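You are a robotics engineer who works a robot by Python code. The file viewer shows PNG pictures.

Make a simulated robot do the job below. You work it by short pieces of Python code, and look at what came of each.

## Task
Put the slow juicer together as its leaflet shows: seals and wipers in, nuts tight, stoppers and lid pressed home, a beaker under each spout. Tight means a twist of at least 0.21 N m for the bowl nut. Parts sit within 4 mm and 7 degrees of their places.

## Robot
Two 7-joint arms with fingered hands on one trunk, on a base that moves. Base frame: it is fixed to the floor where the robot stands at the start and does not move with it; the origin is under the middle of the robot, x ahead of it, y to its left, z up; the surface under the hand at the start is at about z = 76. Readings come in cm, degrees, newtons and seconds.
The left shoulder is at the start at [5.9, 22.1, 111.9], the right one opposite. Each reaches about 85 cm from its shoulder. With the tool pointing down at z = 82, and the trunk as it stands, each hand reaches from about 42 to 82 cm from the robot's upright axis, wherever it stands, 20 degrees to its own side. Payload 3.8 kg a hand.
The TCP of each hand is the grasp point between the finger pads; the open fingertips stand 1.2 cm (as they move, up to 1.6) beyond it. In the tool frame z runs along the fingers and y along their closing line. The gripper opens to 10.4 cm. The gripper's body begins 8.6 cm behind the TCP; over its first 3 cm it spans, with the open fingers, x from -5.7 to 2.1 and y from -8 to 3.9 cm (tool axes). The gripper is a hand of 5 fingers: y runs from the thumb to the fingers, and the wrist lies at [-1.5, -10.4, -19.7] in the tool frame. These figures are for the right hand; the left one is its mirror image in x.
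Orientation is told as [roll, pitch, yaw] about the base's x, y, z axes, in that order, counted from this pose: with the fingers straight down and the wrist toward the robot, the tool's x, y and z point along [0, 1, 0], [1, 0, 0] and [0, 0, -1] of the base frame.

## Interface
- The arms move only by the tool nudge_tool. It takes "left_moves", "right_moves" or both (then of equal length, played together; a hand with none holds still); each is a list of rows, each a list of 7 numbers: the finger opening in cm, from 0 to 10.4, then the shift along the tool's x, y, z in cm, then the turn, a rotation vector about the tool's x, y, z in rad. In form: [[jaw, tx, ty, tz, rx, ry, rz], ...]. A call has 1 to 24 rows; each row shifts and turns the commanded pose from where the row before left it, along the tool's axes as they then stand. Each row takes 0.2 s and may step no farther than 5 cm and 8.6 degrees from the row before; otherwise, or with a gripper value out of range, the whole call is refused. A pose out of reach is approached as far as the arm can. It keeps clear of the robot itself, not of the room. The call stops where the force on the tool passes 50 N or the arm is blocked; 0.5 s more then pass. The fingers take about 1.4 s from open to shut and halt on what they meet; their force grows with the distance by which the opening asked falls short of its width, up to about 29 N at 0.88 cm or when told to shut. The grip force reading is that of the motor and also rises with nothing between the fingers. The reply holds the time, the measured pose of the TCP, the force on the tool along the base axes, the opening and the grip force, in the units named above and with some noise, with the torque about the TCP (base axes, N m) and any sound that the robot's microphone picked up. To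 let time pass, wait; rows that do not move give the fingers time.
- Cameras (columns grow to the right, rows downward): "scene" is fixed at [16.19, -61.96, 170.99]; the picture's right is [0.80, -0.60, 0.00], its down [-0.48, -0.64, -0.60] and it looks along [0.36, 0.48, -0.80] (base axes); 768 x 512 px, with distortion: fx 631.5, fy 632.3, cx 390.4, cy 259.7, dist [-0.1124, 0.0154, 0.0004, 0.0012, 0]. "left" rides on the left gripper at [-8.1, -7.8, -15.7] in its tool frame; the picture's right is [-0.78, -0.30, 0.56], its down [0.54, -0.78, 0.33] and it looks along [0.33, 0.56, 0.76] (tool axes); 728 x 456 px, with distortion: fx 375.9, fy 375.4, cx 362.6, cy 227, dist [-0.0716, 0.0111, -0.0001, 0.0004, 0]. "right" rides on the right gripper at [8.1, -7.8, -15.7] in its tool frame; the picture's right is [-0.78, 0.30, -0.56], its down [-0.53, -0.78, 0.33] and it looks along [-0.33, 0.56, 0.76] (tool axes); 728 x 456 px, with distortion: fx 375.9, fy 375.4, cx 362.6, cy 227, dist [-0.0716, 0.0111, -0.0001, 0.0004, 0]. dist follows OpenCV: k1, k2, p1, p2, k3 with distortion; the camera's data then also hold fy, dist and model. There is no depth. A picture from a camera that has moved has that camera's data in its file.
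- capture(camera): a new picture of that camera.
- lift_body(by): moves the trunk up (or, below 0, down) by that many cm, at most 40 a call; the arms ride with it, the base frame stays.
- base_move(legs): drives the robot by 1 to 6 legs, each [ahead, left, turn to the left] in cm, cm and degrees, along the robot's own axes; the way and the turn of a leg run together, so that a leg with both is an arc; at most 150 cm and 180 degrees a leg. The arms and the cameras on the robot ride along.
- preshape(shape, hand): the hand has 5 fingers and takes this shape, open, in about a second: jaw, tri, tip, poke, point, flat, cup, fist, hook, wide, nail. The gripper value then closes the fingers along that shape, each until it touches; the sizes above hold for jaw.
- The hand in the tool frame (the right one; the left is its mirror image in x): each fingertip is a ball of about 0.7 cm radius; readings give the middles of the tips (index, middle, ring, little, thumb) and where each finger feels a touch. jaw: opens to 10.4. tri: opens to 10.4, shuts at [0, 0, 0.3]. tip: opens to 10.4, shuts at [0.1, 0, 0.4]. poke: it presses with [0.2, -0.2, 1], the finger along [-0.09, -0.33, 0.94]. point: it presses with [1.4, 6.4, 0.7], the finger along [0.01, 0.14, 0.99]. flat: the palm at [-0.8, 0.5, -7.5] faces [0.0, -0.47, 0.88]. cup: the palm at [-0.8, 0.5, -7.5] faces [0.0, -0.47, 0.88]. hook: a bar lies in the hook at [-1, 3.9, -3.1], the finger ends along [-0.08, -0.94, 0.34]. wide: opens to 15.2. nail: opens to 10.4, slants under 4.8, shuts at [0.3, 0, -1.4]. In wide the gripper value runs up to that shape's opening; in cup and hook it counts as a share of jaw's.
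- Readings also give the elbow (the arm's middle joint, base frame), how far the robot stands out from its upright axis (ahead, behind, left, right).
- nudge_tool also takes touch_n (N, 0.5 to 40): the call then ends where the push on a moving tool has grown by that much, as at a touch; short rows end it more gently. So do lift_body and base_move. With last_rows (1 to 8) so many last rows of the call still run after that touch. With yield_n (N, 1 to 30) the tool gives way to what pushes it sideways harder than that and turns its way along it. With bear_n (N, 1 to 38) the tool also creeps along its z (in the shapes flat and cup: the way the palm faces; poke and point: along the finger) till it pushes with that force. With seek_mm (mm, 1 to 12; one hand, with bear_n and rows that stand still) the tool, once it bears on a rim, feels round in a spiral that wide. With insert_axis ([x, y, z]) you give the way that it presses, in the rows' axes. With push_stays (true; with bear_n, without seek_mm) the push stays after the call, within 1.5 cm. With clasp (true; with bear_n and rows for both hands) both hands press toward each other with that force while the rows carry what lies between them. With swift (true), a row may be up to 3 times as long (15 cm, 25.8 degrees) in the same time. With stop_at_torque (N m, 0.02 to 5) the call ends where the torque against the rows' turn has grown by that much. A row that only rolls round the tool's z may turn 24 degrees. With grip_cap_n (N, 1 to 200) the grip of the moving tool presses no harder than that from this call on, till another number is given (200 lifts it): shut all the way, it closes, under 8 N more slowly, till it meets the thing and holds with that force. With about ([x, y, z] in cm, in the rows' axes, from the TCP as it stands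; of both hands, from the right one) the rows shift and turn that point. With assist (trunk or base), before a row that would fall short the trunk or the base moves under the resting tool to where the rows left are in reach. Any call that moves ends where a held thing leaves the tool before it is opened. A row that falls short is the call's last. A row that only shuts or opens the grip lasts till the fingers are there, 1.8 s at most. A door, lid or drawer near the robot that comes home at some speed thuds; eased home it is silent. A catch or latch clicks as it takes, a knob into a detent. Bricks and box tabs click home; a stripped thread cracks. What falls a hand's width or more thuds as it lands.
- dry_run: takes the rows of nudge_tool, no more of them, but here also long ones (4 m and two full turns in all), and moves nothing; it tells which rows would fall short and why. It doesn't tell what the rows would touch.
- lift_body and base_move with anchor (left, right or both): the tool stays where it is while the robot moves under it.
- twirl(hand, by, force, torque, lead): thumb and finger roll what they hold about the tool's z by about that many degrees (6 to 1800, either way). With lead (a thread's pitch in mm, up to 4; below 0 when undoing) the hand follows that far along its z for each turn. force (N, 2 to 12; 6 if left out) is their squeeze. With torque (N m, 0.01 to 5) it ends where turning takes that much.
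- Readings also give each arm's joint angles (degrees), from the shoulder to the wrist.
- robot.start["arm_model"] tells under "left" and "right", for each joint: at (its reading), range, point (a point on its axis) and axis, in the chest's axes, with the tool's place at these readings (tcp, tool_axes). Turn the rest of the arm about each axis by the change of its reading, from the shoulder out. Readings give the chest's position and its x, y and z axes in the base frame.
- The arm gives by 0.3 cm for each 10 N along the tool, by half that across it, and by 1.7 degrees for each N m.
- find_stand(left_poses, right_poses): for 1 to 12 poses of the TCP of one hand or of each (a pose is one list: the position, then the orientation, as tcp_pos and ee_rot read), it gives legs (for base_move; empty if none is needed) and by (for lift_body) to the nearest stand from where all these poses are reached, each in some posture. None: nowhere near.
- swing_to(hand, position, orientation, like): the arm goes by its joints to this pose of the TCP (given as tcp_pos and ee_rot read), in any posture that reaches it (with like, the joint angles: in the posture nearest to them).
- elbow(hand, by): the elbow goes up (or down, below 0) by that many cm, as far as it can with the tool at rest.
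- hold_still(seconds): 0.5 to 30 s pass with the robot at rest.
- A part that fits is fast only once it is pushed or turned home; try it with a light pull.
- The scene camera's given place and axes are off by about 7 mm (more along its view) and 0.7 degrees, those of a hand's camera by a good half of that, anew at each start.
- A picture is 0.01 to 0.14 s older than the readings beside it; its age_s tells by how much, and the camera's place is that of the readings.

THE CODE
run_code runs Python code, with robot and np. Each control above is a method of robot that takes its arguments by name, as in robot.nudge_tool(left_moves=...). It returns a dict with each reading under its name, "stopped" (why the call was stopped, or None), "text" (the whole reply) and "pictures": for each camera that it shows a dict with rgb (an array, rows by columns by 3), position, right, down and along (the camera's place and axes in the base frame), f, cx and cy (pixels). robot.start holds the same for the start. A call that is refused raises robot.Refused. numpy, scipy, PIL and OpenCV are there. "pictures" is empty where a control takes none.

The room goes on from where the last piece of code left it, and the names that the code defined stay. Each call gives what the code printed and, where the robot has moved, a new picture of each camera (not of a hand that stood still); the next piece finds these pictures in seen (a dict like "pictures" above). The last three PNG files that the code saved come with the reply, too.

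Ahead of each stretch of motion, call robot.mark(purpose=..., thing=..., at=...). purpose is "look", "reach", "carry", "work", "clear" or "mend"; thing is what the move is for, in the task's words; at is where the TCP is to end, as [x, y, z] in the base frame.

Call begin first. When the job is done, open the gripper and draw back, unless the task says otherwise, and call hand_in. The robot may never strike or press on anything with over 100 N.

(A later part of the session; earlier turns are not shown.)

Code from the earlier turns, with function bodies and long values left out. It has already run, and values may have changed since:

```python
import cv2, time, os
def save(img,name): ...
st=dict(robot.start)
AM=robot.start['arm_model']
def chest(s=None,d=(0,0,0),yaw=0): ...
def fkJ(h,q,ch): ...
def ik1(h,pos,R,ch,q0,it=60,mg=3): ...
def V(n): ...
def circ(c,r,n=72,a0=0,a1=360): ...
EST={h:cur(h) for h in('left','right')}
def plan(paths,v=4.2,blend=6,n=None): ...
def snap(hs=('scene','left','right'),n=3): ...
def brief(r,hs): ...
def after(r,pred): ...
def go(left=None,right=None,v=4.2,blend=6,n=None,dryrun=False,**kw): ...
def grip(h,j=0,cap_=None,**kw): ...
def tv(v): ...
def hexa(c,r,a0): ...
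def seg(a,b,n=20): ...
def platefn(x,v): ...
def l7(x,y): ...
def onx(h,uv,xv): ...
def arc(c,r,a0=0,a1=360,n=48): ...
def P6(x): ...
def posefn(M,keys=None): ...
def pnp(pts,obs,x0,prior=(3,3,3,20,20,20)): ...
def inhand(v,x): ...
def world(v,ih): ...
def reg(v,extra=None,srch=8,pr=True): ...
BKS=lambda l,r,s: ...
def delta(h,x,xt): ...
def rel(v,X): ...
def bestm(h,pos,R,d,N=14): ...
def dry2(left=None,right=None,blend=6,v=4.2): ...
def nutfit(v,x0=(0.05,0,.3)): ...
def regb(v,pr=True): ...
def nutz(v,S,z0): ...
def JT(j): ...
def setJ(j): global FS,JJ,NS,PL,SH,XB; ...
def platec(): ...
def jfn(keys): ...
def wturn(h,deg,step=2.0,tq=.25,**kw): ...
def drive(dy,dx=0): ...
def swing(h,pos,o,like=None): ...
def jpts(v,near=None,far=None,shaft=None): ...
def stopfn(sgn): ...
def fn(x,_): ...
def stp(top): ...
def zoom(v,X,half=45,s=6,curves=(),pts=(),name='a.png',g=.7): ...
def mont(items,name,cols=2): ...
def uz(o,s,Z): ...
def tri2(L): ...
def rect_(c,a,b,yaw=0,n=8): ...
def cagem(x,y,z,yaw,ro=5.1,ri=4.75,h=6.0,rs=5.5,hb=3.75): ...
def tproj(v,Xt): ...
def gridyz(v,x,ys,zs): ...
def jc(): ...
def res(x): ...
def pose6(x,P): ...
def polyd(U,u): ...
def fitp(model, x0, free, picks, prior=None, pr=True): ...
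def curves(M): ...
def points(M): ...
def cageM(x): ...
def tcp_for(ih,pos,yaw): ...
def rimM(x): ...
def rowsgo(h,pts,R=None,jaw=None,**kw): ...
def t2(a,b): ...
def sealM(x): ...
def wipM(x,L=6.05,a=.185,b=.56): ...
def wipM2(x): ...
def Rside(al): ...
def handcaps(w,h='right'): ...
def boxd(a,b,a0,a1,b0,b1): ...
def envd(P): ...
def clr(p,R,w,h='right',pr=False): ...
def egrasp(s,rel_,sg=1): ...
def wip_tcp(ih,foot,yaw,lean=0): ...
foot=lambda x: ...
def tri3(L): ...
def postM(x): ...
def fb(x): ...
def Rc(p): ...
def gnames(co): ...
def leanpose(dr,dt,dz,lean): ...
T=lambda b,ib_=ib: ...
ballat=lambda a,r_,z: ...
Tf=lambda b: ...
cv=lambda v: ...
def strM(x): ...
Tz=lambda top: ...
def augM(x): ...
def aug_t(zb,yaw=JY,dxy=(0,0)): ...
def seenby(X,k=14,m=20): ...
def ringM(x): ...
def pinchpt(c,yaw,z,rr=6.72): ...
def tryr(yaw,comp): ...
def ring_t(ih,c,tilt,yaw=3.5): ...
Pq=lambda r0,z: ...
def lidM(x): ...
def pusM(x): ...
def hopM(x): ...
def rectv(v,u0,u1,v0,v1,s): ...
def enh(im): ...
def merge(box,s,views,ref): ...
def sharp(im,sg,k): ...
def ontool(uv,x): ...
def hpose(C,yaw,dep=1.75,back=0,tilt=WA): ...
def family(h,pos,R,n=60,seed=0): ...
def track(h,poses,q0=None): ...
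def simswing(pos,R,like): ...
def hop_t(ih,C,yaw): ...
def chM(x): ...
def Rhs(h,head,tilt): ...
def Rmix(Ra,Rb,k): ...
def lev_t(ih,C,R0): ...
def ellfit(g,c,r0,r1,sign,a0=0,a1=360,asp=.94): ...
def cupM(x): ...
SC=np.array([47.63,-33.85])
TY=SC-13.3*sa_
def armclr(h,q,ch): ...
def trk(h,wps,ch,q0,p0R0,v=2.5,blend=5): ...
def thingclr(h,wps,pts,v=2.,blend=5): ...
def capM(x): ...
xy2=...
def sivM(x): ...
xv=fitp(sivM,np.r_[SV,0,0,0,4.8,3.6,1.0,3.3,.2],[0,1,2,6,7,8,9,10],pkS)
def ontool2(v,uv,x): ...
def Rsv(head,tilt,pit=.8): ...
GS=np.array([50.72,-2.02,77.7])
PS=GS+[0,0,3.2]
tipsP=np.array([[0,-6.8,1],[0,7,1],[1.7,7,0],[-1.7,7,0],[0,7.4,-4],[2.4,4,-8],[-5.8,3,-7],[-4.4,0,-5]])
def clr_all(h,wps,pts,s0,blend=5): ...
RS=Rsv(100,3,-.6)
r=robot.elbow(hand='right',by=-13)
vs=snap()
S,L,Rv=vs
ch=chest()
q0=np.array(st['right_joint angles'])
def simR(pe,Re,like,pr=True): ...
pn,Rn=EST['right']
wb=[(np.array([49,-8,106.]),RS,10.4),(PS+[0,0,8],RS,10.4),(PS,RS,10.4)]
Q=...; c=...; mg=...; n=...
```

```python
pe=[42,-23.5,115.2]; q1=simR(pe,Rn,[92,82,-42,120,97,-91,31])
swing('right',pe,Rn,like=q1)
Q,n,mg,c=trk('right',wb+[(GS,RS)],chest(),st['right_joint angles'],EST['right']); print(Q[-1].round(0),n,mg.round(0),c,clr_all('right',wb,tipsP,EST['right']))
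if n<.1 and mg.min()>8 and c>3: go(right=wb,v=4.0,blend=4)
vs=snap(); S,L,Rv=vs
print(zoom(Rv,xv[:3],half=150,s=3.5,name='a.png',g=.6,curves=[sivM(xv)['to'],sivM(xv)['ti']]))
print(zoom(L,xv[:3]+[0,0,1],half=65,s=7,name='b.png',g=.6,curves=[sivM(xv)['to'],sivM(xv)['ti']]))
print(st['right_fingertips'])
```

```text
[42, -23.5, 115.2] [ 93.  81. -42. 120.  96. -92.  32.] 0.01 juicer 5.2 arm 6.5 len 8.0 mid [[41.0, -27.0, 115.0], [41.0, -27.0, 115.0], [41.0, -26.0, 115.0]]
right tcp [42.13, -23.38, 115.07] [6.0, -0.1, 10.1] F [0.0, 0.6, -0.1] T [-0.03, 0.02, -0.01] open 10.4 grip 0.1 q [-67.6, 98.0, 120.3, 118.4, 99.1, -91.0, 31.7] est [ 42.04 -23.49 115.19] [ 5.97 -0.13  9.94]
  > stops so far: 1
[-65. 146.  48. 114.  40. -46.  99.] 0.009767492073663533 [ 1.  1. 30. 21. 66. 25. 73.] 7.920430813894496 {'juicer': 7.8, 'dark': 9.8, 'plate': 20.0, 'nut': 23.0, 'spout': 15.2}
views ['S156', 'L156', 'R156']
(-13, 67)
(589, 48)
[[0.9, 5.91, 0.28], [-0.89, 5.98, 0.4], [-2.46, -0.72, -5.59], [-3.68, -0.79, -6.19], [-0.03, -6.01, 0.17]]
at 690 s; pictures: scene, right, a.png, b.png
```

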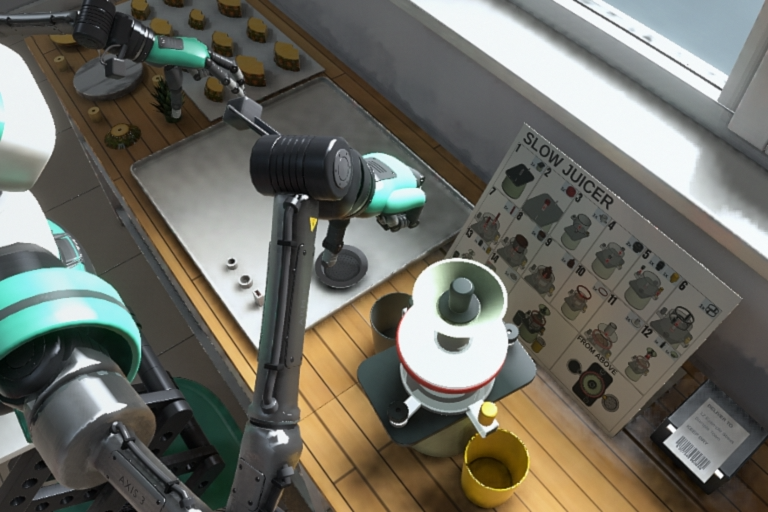

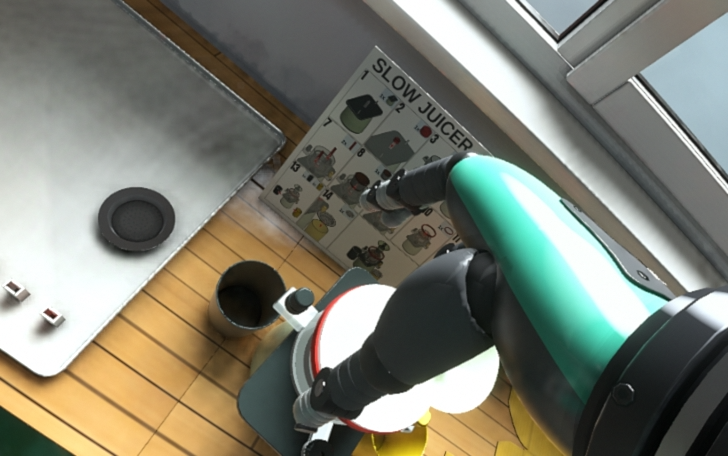

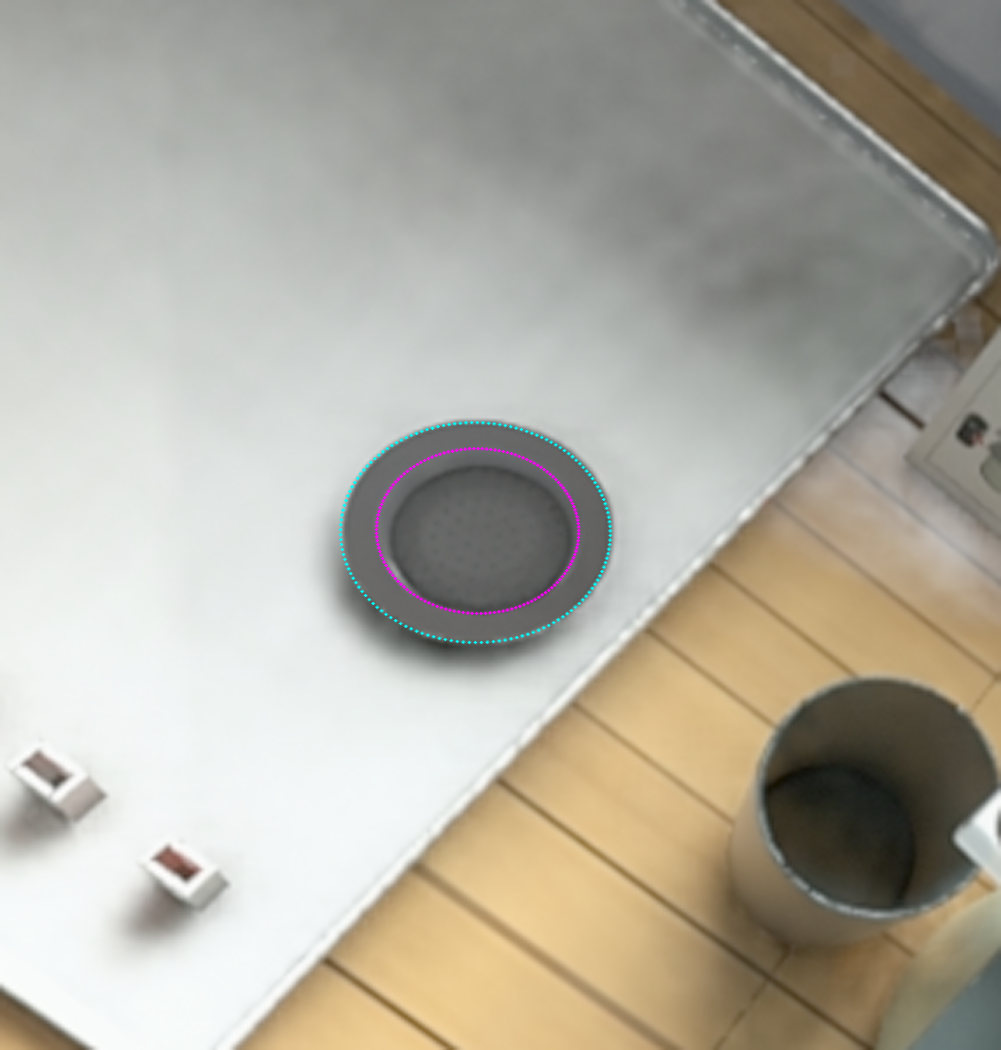

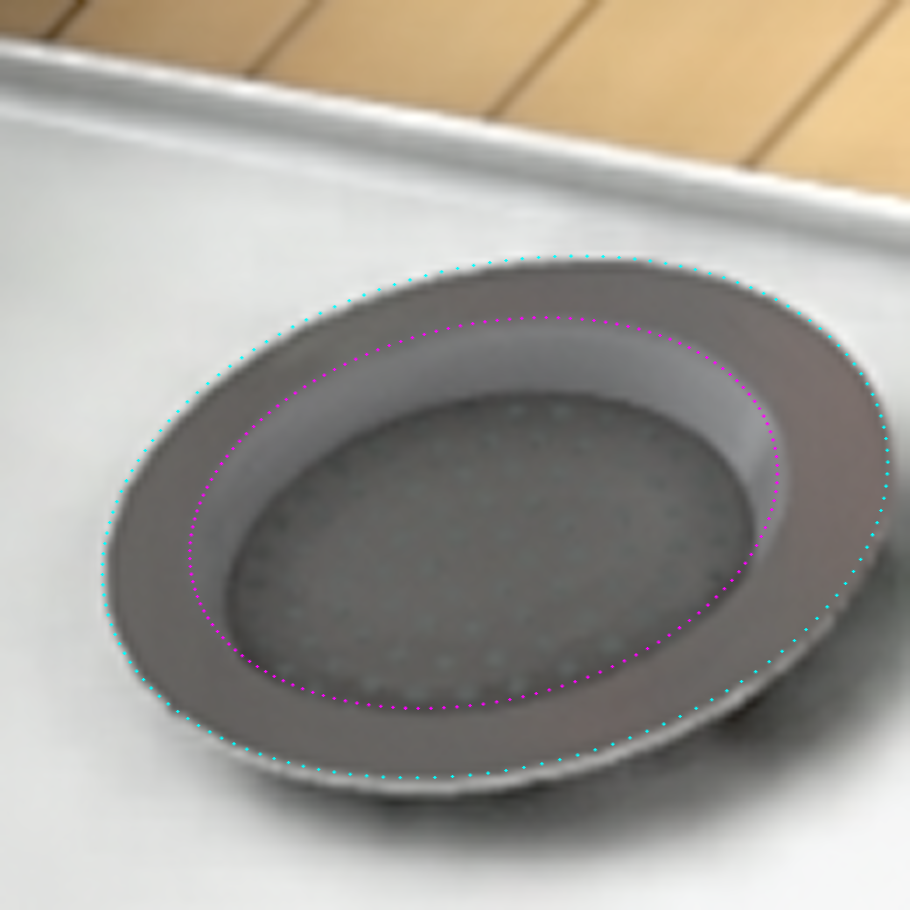

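```python
a=V('S154')['avg'].astype(float); b=V('S156')['avg'].astype(float)
d=np.abs(a/a[250:510,350:560].mean()-b/b[250:510,350:560].mean()).mean(2)[250:512,330:580]; save(cv2.resize((np.clip(d*2,0,1)*255).astype(np.uint8),None,fx=3,fy=3),'a.png')
ch=chest(); q0=np.array(st['right_joint angles']); print(q0,st['right_elbow'],fkJ('right',q0,ch)[2][[1,3,5]].round(1))
lo,hi=np.array(AM['right']['range']).T
def elb(q,p,R,by):
    q=q.copy(); z0=fkJ('right',q,ch)[2][3][2]
    for i in range(400):
        _,_,P__,J=fkJ('right',q,ch); n=np.linalg.svd(J)[2][-1]
        dz=fkJ('right',q+n,ch)[2][3][2]-P__[3][2]; n=n*np.sign(dz*by)
        q2,e=ik1('right',p,R,ch,q+n*1.5,mg=.5); z=fkJ('right',q2,ch)[2][3][2]
        if e>.1 or (z-P__[3][2])*np.sign(by)<1e-3: break
        q=q2
        if abs(z-z0)>=abs(by): break
    return q
for pe in ([38,-24,115],[35,-24,114],[36,-24,109],[34,-21,106],[37,-27,113],[40,-32,114]):
    pe=np.array(pe,float); Q,n,mg,c=trk('right',[(pe,Rn)],ch,q0,EST['right'],v=1.); qe=elb(Q[-1],pe,Rn,-10)
    Q2,n2,mg2,c2=trk('right',wb+[(GS,RS)],ch,qe,(pe,Rn)); Q3,n3,mg3,c3=trk('right',wb+[(GS,RS)],ch,Q[-1],(pe,Rn))
    print(pe,Q[-1][:4].round(0),round(c,1),'elbow',qe[:4].round(0),'then',Q2[-1].round(0),round(n2,2),'| no elbow',Q3[-1][:4].round(0))
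dry2(right=wb+[(GS,RS)],v=4.,blend=4)
```

```text
[-67.6  98.  120.3 118.4  99.1 -91.   31.7] [12.06, -45.41, 114.66] [[  6.  -16.9 111.7]
 [ 12.2 -45.4 114.6]
 [ 32.4 -28.9 134.7]]
[ 38. -24. 115.] [-64.  91. 120. 125.] 9.0 elbow [-66.  91. 121. 125.] then [-65. 146.  48. 114.  40. -46.  99.] 0.01 | no elbow [-65. 146.  48. 114.]
[ 35. -24. 114.] [-63.  85. 120. 130.] 8.8 elbow [ 53.  66.  15. 130.] then [ 50.  40. -60. 114.  26. -72.  54.] 0.01 | no elbow [-65. 146.  48. 114.]
[ 36. -24. 109.] [-65.  79. 113. 136.] 5.5 elbow [ 33.  64.  26. 136.] then [ 52.  41. -62. 114.  27. -72.  56.] 0.01 | no elbow [-65. 146.  48. 114.]
[ 34. -21. 106.] [-63.  78. 109. 143.] 6.9 elbow [-63.  78. 109. 143.] then [-65. 146.  48. 114.  40. -46.  99.] 0.39 | no elbow [-65. 146.  48. 114.]
[ 37. -27. 113.] [-65.  83. 118. 126.] 6.2 elbow [ 47.  64.  19. 126.] then [ 49.  40. -59. 114.  26. -73.  53.] 0.01 | no elbow [-65. 146.  48. 114.]
[ 40. -32. 114.] [-65.  85. 116. 115.] 4.4 elbow [ 50.  65.  17. 115.] then [ 46.  38. -56. 114.  25. -74.  51.] 0.01 | no elbow [-65. 146.  48. 114.]
14 ['every row is in reach']
at 690 s; pictures: scene, a.png
```

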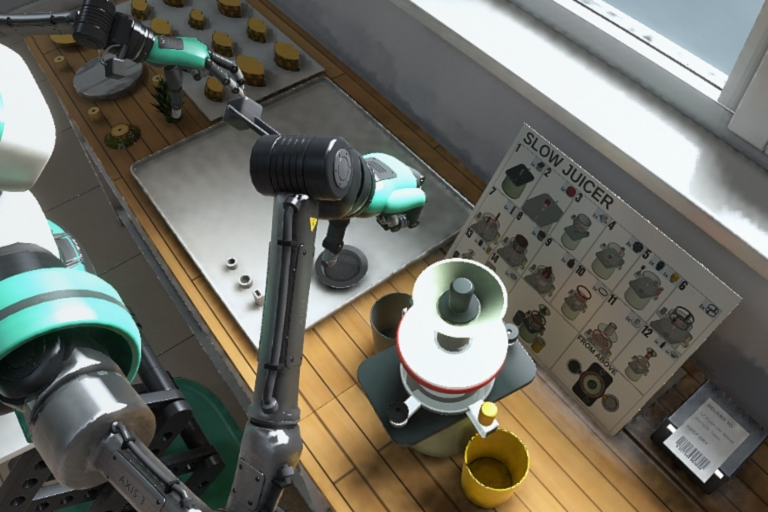

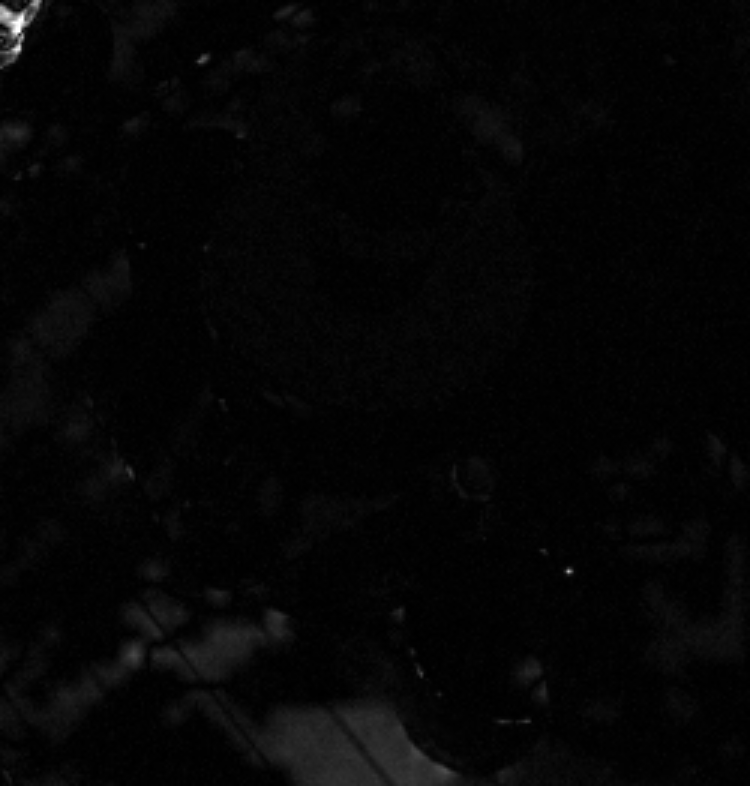

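```python
pe=np.array([35,-24,112.5]); Q,n,mg,c=trk('right',[(pe,Rn)],ch,q0,EST['right'],v=1.); print(Q[-1].round(0),c,clr_all('right',[(pe,Rn)],tipsP,EST['right']),elb(Q[-1],pe,Rn,-9).round(0))
go(right=[(pe,Rn,10.4)],v=3.)
if st['right_joint angles'][1]<88:
    r=robot.elbow(hand='right',by=-9); after(r,{'right':EST['right']}); brief(r,['right']); print(r['right_elbow'])
wb=[(np.array([46,-9,104.]),RS,10.4),(PS+[0,0,8],RS,10.4),(PS,RS,10.4)]
Q,n,mg,c=trk('right',wb+[(GS,RS)],chest(),st['right_joint angles'],EST['right']); print(Q[-1].round(0),n,mg.round(0),c,clr_all('right',wb,tipsP,EST['right']))
if n<.1 and mg.min()>4 and c>3: go(right=wb,v=4.0,blend=4)
vs=snap(); S,L,Rv=vs
print(zoom(Rv,xv[:3],half=150,s=3.5,name='a.png',g=.6,curves=[sivM(xv)['to'],sivM(xv)['ti']]))
print(zoom(L,xv[:3]+[0,0,1],half=65,s=7,name='b.png',g=.6,curves=[sivM(xv)['to'],sivM(xv)['ti']]))
print(st['right_fingertips'])
```

```text
[-64.  83. 119. 133. 107. -89.  32.] 7.900948399363323 {'juicer': 6.3, 'dark': 25.5, 'plate': 21.8, 'nut': 21.9, 'spout': 17.2} [  47.   64.   19.  133.   92. -114.   36.]
right tcp [35.0, -23.92, 112.52] [6.0, -0.1, 10.1] F [0.0, 0.8, -0.1] T [0.0, -0.01, 0.0] open 10.4 grip 0.1 q [-53.3, 82.6, 107.2, 132.9, 105.1, -88.7, 31.7] est [ 35.04 -23.99 112.49] [ 5.98 -0.11  9.95]
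  > right joints allow a turn about the tool's z of: [50.0, -120.0]
  > stops so far: 1
right tcp [35.22, -23.94, 112.54] [6.1, -0.1, 10.1] F [-0.1, -0.2, -0.3] T [0.01, -0.04, -0.01] open 10.4 grip 0.1 q [44.1, 63.6, 20.3, 133.0, 90.8, -113.9, 35.3] est [ 35.1  -23.97 112.5 ] [ 6.02 -0.14  9.99]
  > stops so far: 1
[15.07, -43.32, 104.22]
[ 47.  39. -58. 113.  25. -72.  52.] 0.012120272914783318 [104.  62.  89.   9.  74.   3. 120.] 7.915012908720482 {'juicer': 6.4, 'dark': 9.8, 'plate': 18.7, 'nut': 21.5, 'spout': 14.2}
views ['S157', 'L157', 'R157']
(22, 26)
(592, 47)
[[0.9, 5.91, 0.28], [-0.89, 5.98, 0.4], [-2.46, -0.72, -5.59], [-3.68, -0.79, -6.19], [-0.03, -6.01, 0.17]]
at 694 s; pictures: scene, right, a.png, b.png
```

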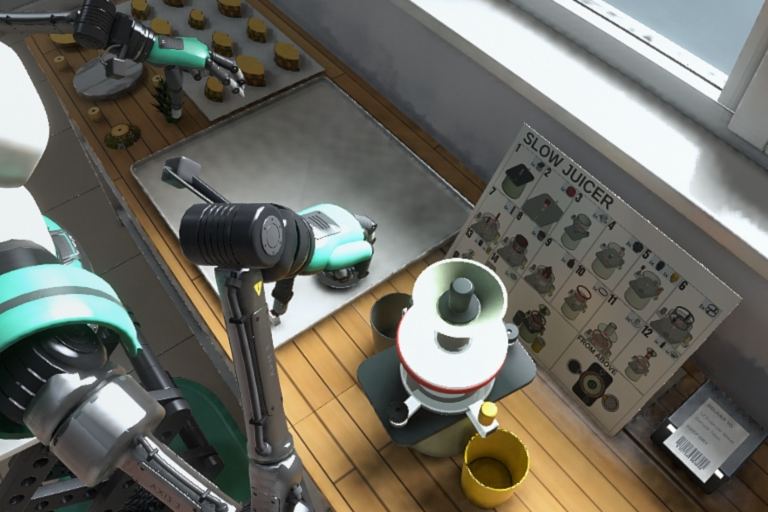

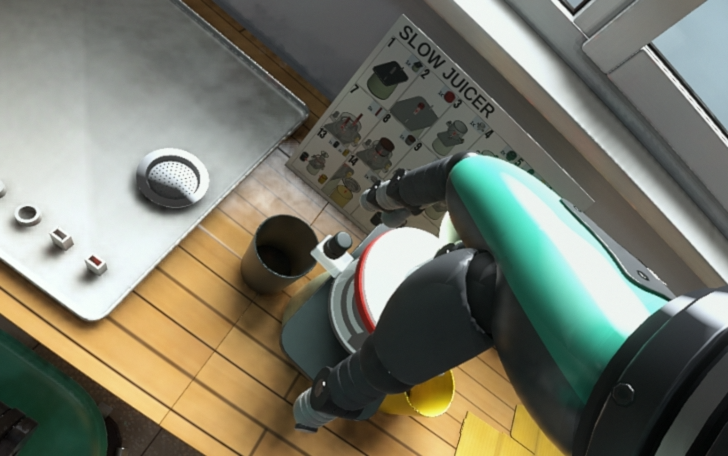

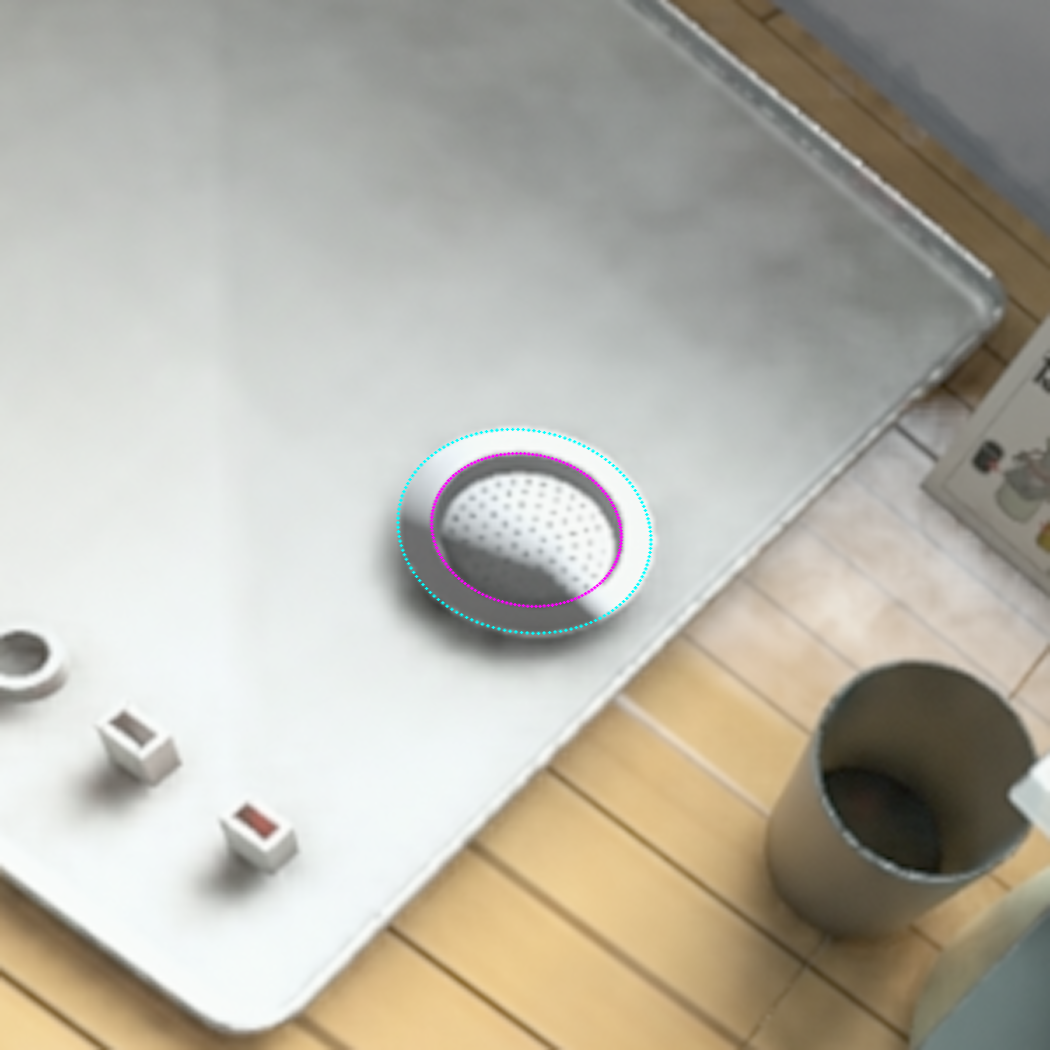

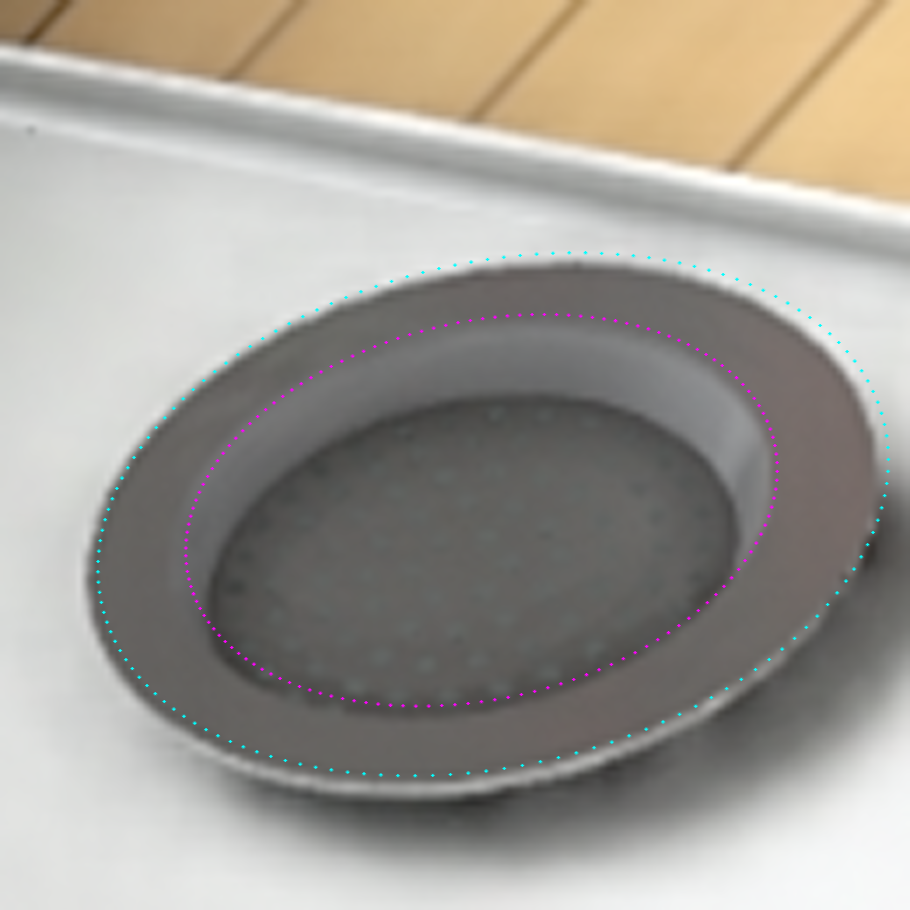

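```python
dry2(right=wb+[(GS,RS)],v=4.,blend=4)
robot.mark(purpose='reach',thing='sieve',at=[float(v) for v in GS])
go(right=wb,v=4.0,blend=4)
vs=snap(); S,L,Rv=vs
print(zoom(Rv,xv[:3],half=150,s=3.5,name='a.png',g=.6,curves=[sivM(xv)['to'],sivM(xv)['ti']]))
print(zoom(L,xv[:3]+[0,0,1],half=65,s=7,name='b.png',g=.6,curves=[sivM(xv)['to'],sivM(xv)['ti']]))
print(zoom(S,xv[:3]+[0,0,1],half=45,s=10,name='c.png',g=.6,curves=[sivM(xv)['to'],sivM(xv)['ti']]))
print(st['right_fingertips'])
```

```text
14 ['every row is in reach']
right tcp [50.61, -2.14, 80.77] [2.7, -0.5, 9.9] F [-0.1, 0.5, 0.4] T [0.01, 0.0, -0.02] open 10.4 grip 0.1 q [48.5, 39.2, -56.7, 114.0, 27.4, -74.8, 52.0] est [50.67 -2.06 80.85] [ 2.89 -0.58  9.93]
  > right joints allow a turn about the tool's z of: [60.0, -210.0]
  > stops so far: 1
views ['S158', 'L158', 'R158']
(179, 149)
(591, 49)
(295, 216)
[[0.9, 5.91, 0.28], [-0.89, 5.98, 0.4], [-2.46, -0.72, -5.59], [-3.68, -0.79, -6.19], [-0.03, -6.01, 0.17]]
at 698 s; pictures: scene, right, a.png, b.png, c.png
```

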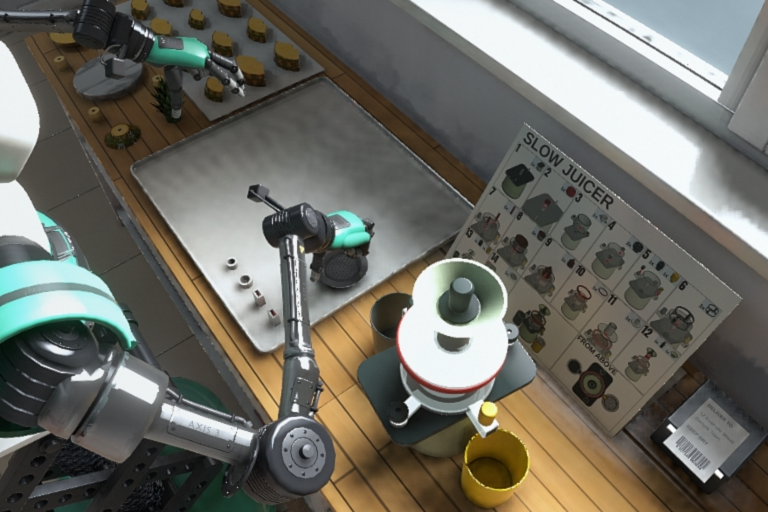

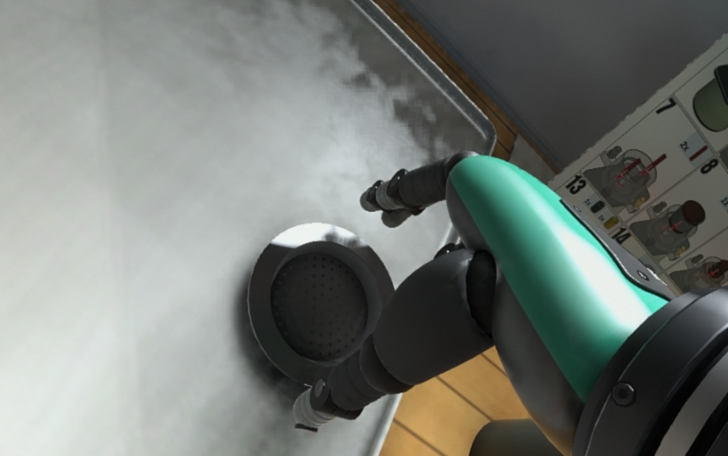

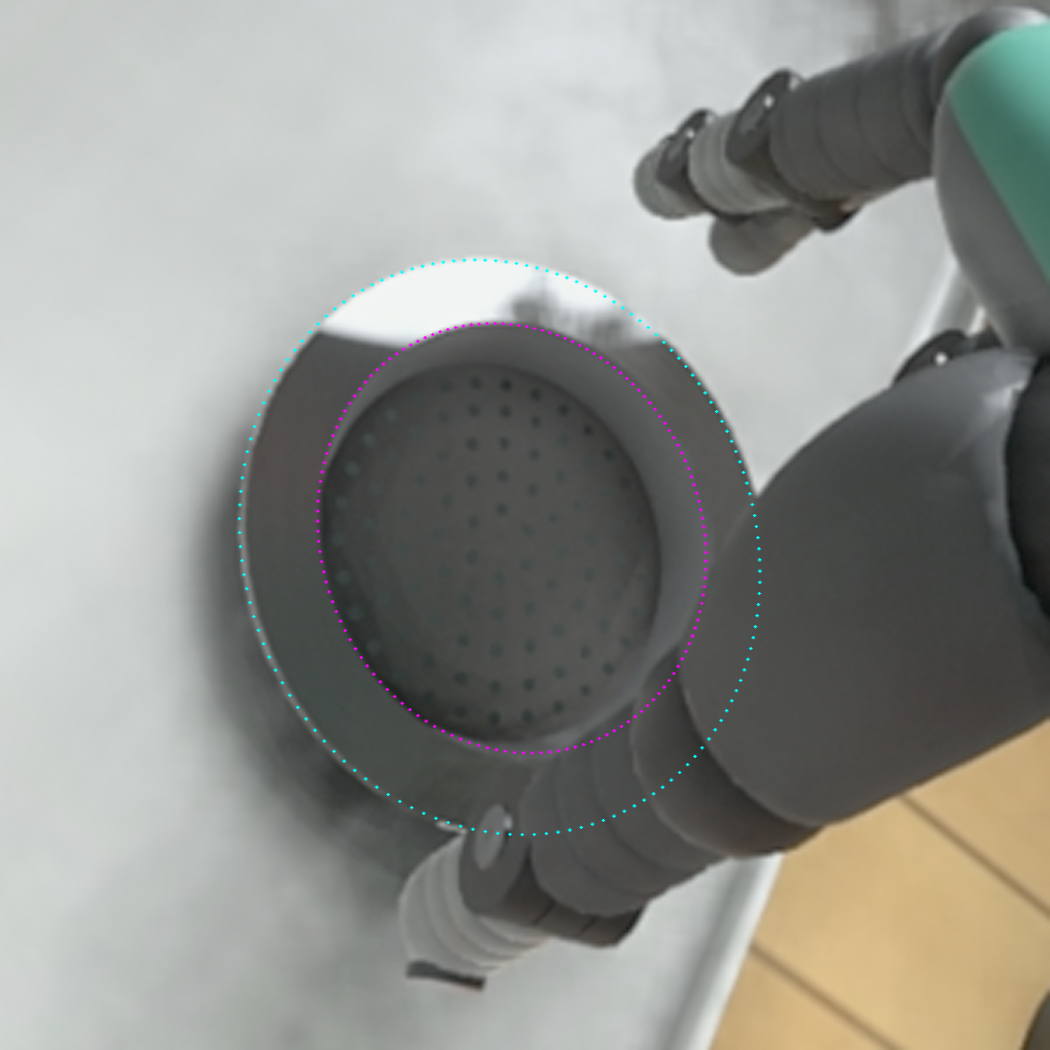

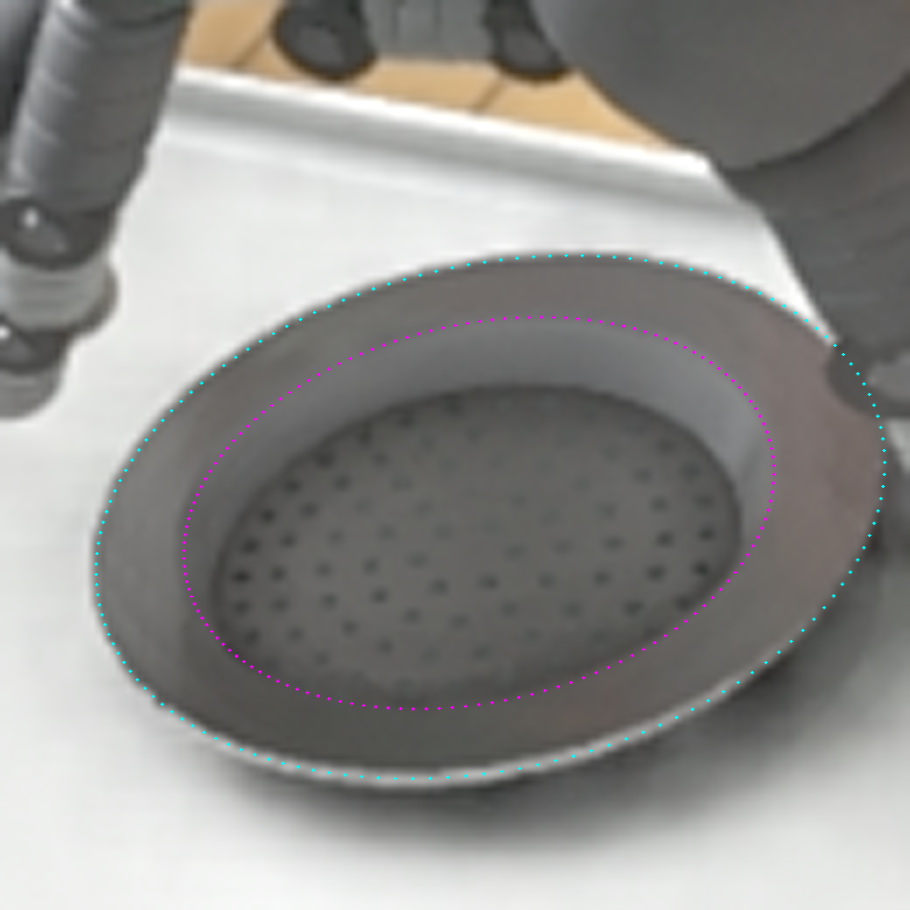

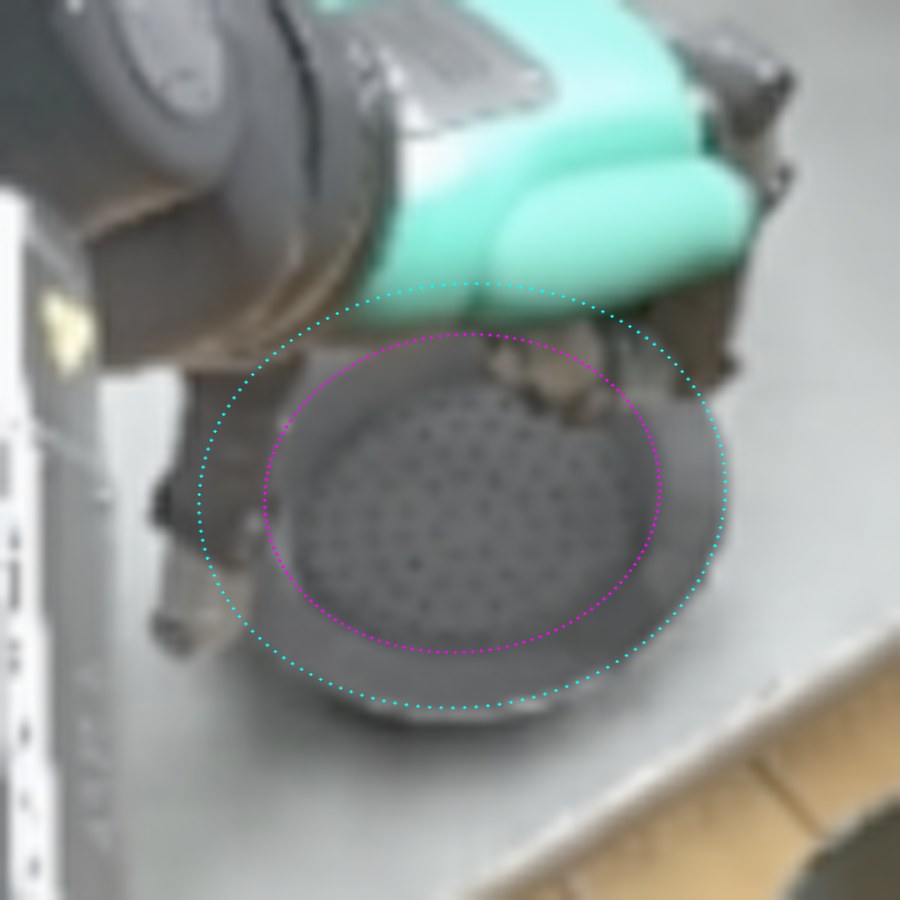

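```python
o=zoom('S158',[45.7,-46,85],half=60,s=8,name='c.png',g=.8,curves=[cupM(xy2)['to'],cupM(xy2)['bo']]); print(o)
pkY=[('S158',o,8,dict(to=[(276,480),(290,400),(335,322),(560,258),(650,285),(735,352),(785,440),(798,520),(780,620),(720,702),(650,745),(560,758),(460,742),(380,695),(310,605)])),
 ('R153',(125,100),3,dict(to=[(892,492),(850,425),(780,368),(690,338),(470,408),(430,465),(408,560),(418,650),(460,730),(520,790),(580,820)]))]
xy3=fitp(cupM,xy2,[0,1,2],pkY); print('off',(xy3[:2]-TY).round(2),np.linalg.norm(xy3[:2]-SC).round(2))
RE=Rsv(95,5,-.6); FS=np.r_[xy3[:2],xy3[2]+.3-.15]
wc=[(GS+[0,0,2.5],RS),(np.array([49,-6,92.]),RS),(np.array([44,-21,114.]),RS),(np.array([42,-33,115.5]),RE),(np.array([42,-45,114.]),RE),(np.array([44,-53.5,104.]),RE),(FS+[-.9,-6.5,4],RE),(FS+[-.5,-3.5,2.1],RE),(FS+[0,0,1.9],RE)]
Q,n,mg,c=trk('right',wc,chest(),st['right_joint angles'],EST['right']); print([q.round(0).astype(int).tolist() for q in Q[::6]],Q[-1].round(0),round(n,2),mg.round(0),round(c,1))
disc=np.r_[tipsP,circ([0,0,-.15],4.8,n=24),circ([0,0,1.2],3.5,n=12)]
print(clr_all('right',wc,disc,EST['right'],blend=4), len(plan({'right':wc[1:]},4.7,4)['right']))
dry2(right=wc+[(FS,RE)],v=4.7,blend=4)
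```

```text
(430, 396)
fit [ 45.75 -46.86  86.19   0.     0.     0.     4.34   4.15   9.85   3.95] rms 0.99 max 1.7
off [-0.03  0.16] 13.14
[[48, 39, -57, 114, 27, -74, 52], [57, 49, -44, 126, 46, -87, 49], [64, 60, -28, 127, 69, -96, 41], [67, 72, -13, 118, 85, -101, 30], [35, 75, 23, 103, 85, -103, 8], [27, 67, 31, 87, 75, -100, -15], [15, 54, 35, 84, 66, -89, -26]] [  9.  46.  33.  96.  61. -85. -19.] 0.01 [ 75.  62.  90.  15.  72.  11. 120.] 3.5
{'juicer': 0.9, 'dark': 7.0, 'plate': 1.4, 'nut': 7.6, 'spout': 1.4} 23
24 ['every row is in reach']
at 698 s; pictures: scene, c.png
```

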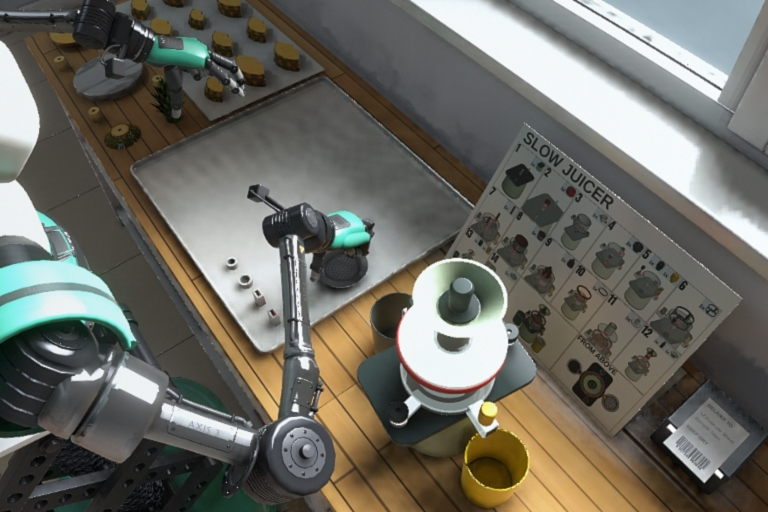

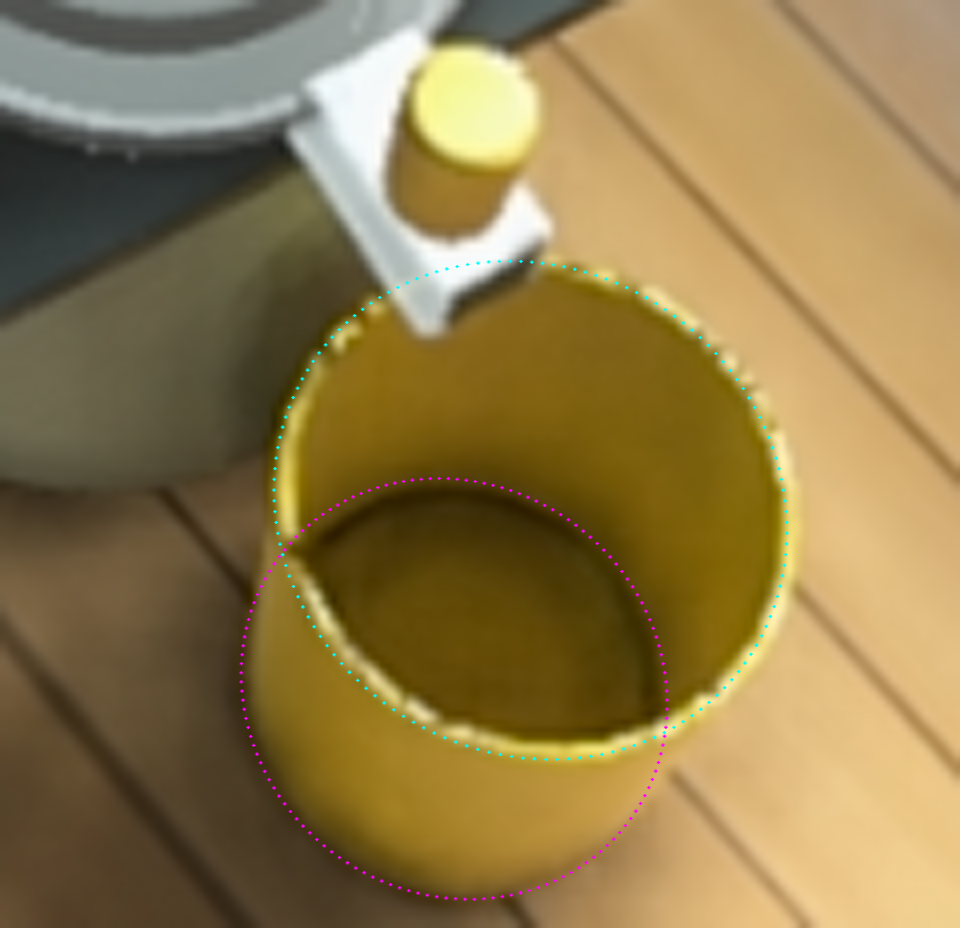

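```python
GS=rel('R158',[50.72,-2.09,77.6]); GS[2]=77.6; GS[:2]-=RS[:2,2]*.0; print(GS)
r=rowsgo('right',[(GS+[0,0,d],RS,10.4) for d in (2.3,1.4,.7)])
r=rowsgo('right',[(GS+[0,0,d],RS,10.4) for d in (.45,.25,.1,-.05,-.2)],touch_n=1.5); print(r.get('right_touch'))
pg,Rg=EST['right']; pg=pg+[0,0,.1]
r=rowsgo('right',[(pg,Rg,0.)],grip_cap_n=4.5); print(r.get('right_touch'),r['right_fingertips'])
if r['right_finger_force']<3: r=grip('right',0,4.5)
if r['right_finger_force']>=3:
    robot.mark(purpose='carry',thing='sieve',at=[float(v) for v in FS])
    r=rowsgo('right',[pg+[0,0,d] for d in (.5,1.4,2.5)]); print(r.get('right_touch'),r['right_fingertips'])
vs=snap(n=1); S,L,Rv=vs
xe=xv.copy(); xe[2]+=2.5; xe[1]-=.07
print(zoom(Rv,xe[:3],half=150,s=3.5,name='a.png',g=.6,curves=[sivM(xe)['to'],sivM(xe)['ti']]))
print(zoom(L,xe[:3]+[0,0,0],half=85,s=6,name='b.png',g=.6,curves=[sivM(xe)['to'],sivM(xe)['ti']]))
print(zoom(S,xe[:3]+[0,0,0],half=45,s=10,name='c.png',g=.6,curves=[sivM(xe)['to'],sivM(xe)['ti']]))
```

```text
[50.83 -2.04 77.6 ]
right tcp [50.8, -1.97, 78.13] [2.7, -0.5, 9.9] F [0.8, 0.1, -0.4] T [0.0, -0.02, 0.02] open 10.4 grip 0.1 q [47.5, 38.7, -58.9, 111.2, 25.1, -71.2, 52.8] est [50.84 -1.99 78.24] [ 2.9  -0.58  9.92]
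  > right joints allow a turn about the tool's z of: [120.0, -200.0]
  > stops so far: 1
right tcp [50.8, -2.12, 77.52] [2.7, -0.6, 9.9] F [-1.1, 0.3, 1.7] T [0.03, -0.07, 0.01] open 10.4 grip 0.0 q [46.9, 38.9, -59.0, 110.8, 24.6, -70.4, 52.8] est [50.89 -2.13 77.56] [ 2.71 -0.64  9.85]
  > right_touch: [-, [-1.33, 6.29, 1.13], -, -, -]
  > right joints allow a turn about the tool's z of: [70.0, -200.0]
  > stops so far: 1
  > stopped in row 5 (right hand): the force on the tool changed by as much as was asked; the commanded pose now lies on the row's line, as far along as the tool got
[None, [-1.33, 6.29, 1.13], None, None, None]
right tcp [50.81, -2.22, 77.74] [2.7, -0.5, 9.9] F [0.0, -0.5, -0.5] T [-0.01, 0.01, -0.03] open 8.96 grip 0.1 q [47.0, 39.0, -59.0, 110.9, 24.9, -70.5, 52.7] est [50.87 -2.16 77.68] [ 2.73 -0.6   9.83]
  > right_touch: [[0.85, 4.67, -0.13], -, -, -, [0.1, -4.73, -0.24]]
  > right joints allow a turn about the tool's z of: [70.0, -200.0]
  > stops so far: 1
[[0.85, 4.67, -0.13], None, None, None, [0.1, -4.73, -0.24]] [[0.89, 5.33, 0.49], [-0.96, 5.32, 0.43], [-2.46, -0.72, -5.59], [-3.68, -0.79, -6.19], [-0.08, -5.41, 0.29]]
right tcp [50.82, -2.21, 77.76] [2.7, -0.5, 9.9] F [-0.8, 0.9, -0.2] T [0.02, -0.01, 0.01] open 8.68 grip 3.8 q [47.0, 39.0, -59.0, 110.9, 24.9, -70.5, 52.7] est [50.87 -2.17 77.7 ] [ 2.75 -0.58  9.83]
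  > left_mean force: [0.11, -0.14, -0.19]
  > right_mean force: [-0.2, -0.12, 0.1]
  > right_touch: [[0.88, 4.71, -0.05], [-0.85, 4.78, 0.03], -, -, [0.08, -4.61, -0.15]]
  > right joints allow a turn about the tool's z of: [70.0, -200.0]
  > stops so far: 1
[[0.85, 5.17, 0.38], [-0.92, 5.16, 0.4], [-2.44, -0.75, -5.85], [-3.5, -0.79, -6.51], [0.02, -5.26, 0.3]]
right tcp [50.72, -2.23, 80.18] [2.7, -0.5, 9.9] F [0.2, -0.5, -0.6] T [0.0, -0.01, -0.01] open 8.56 grip 4.2 q [48.6, 39.4, -57.4, 113.3, 27.2, -73.7, 52.1] est [50.82 -2.16 80.17] [ 2.76 -0.56  9.83]
  > right_touch: [[0.85, 4.68, -0.03], [-0.75, 4.72, -0.3], -, -, [-0.03, -4.78, -0.25]]
  > right joints allow a turn about the tool's z of: [60.0, -210.0]
  > stops so far: 1
[[0.85, 4.68, -0.03], [-0.75, 4.72, -0.3], None, None, [-0.03, -4.78, -0.25]] [[0.95, 5.2, 0.33], [-0.91, 4.93, 0.39], [-2.45, -0.52, -6.29], [-3.59, -0.7, -6.76], [0.05, -5.28, 0.31]]
views ['S159', 'L159', 'R159']
(204, 137)
(570, 18)
(295, 211)
at 703 s; pictures: scene, right, a.png, b.png, c.png
```

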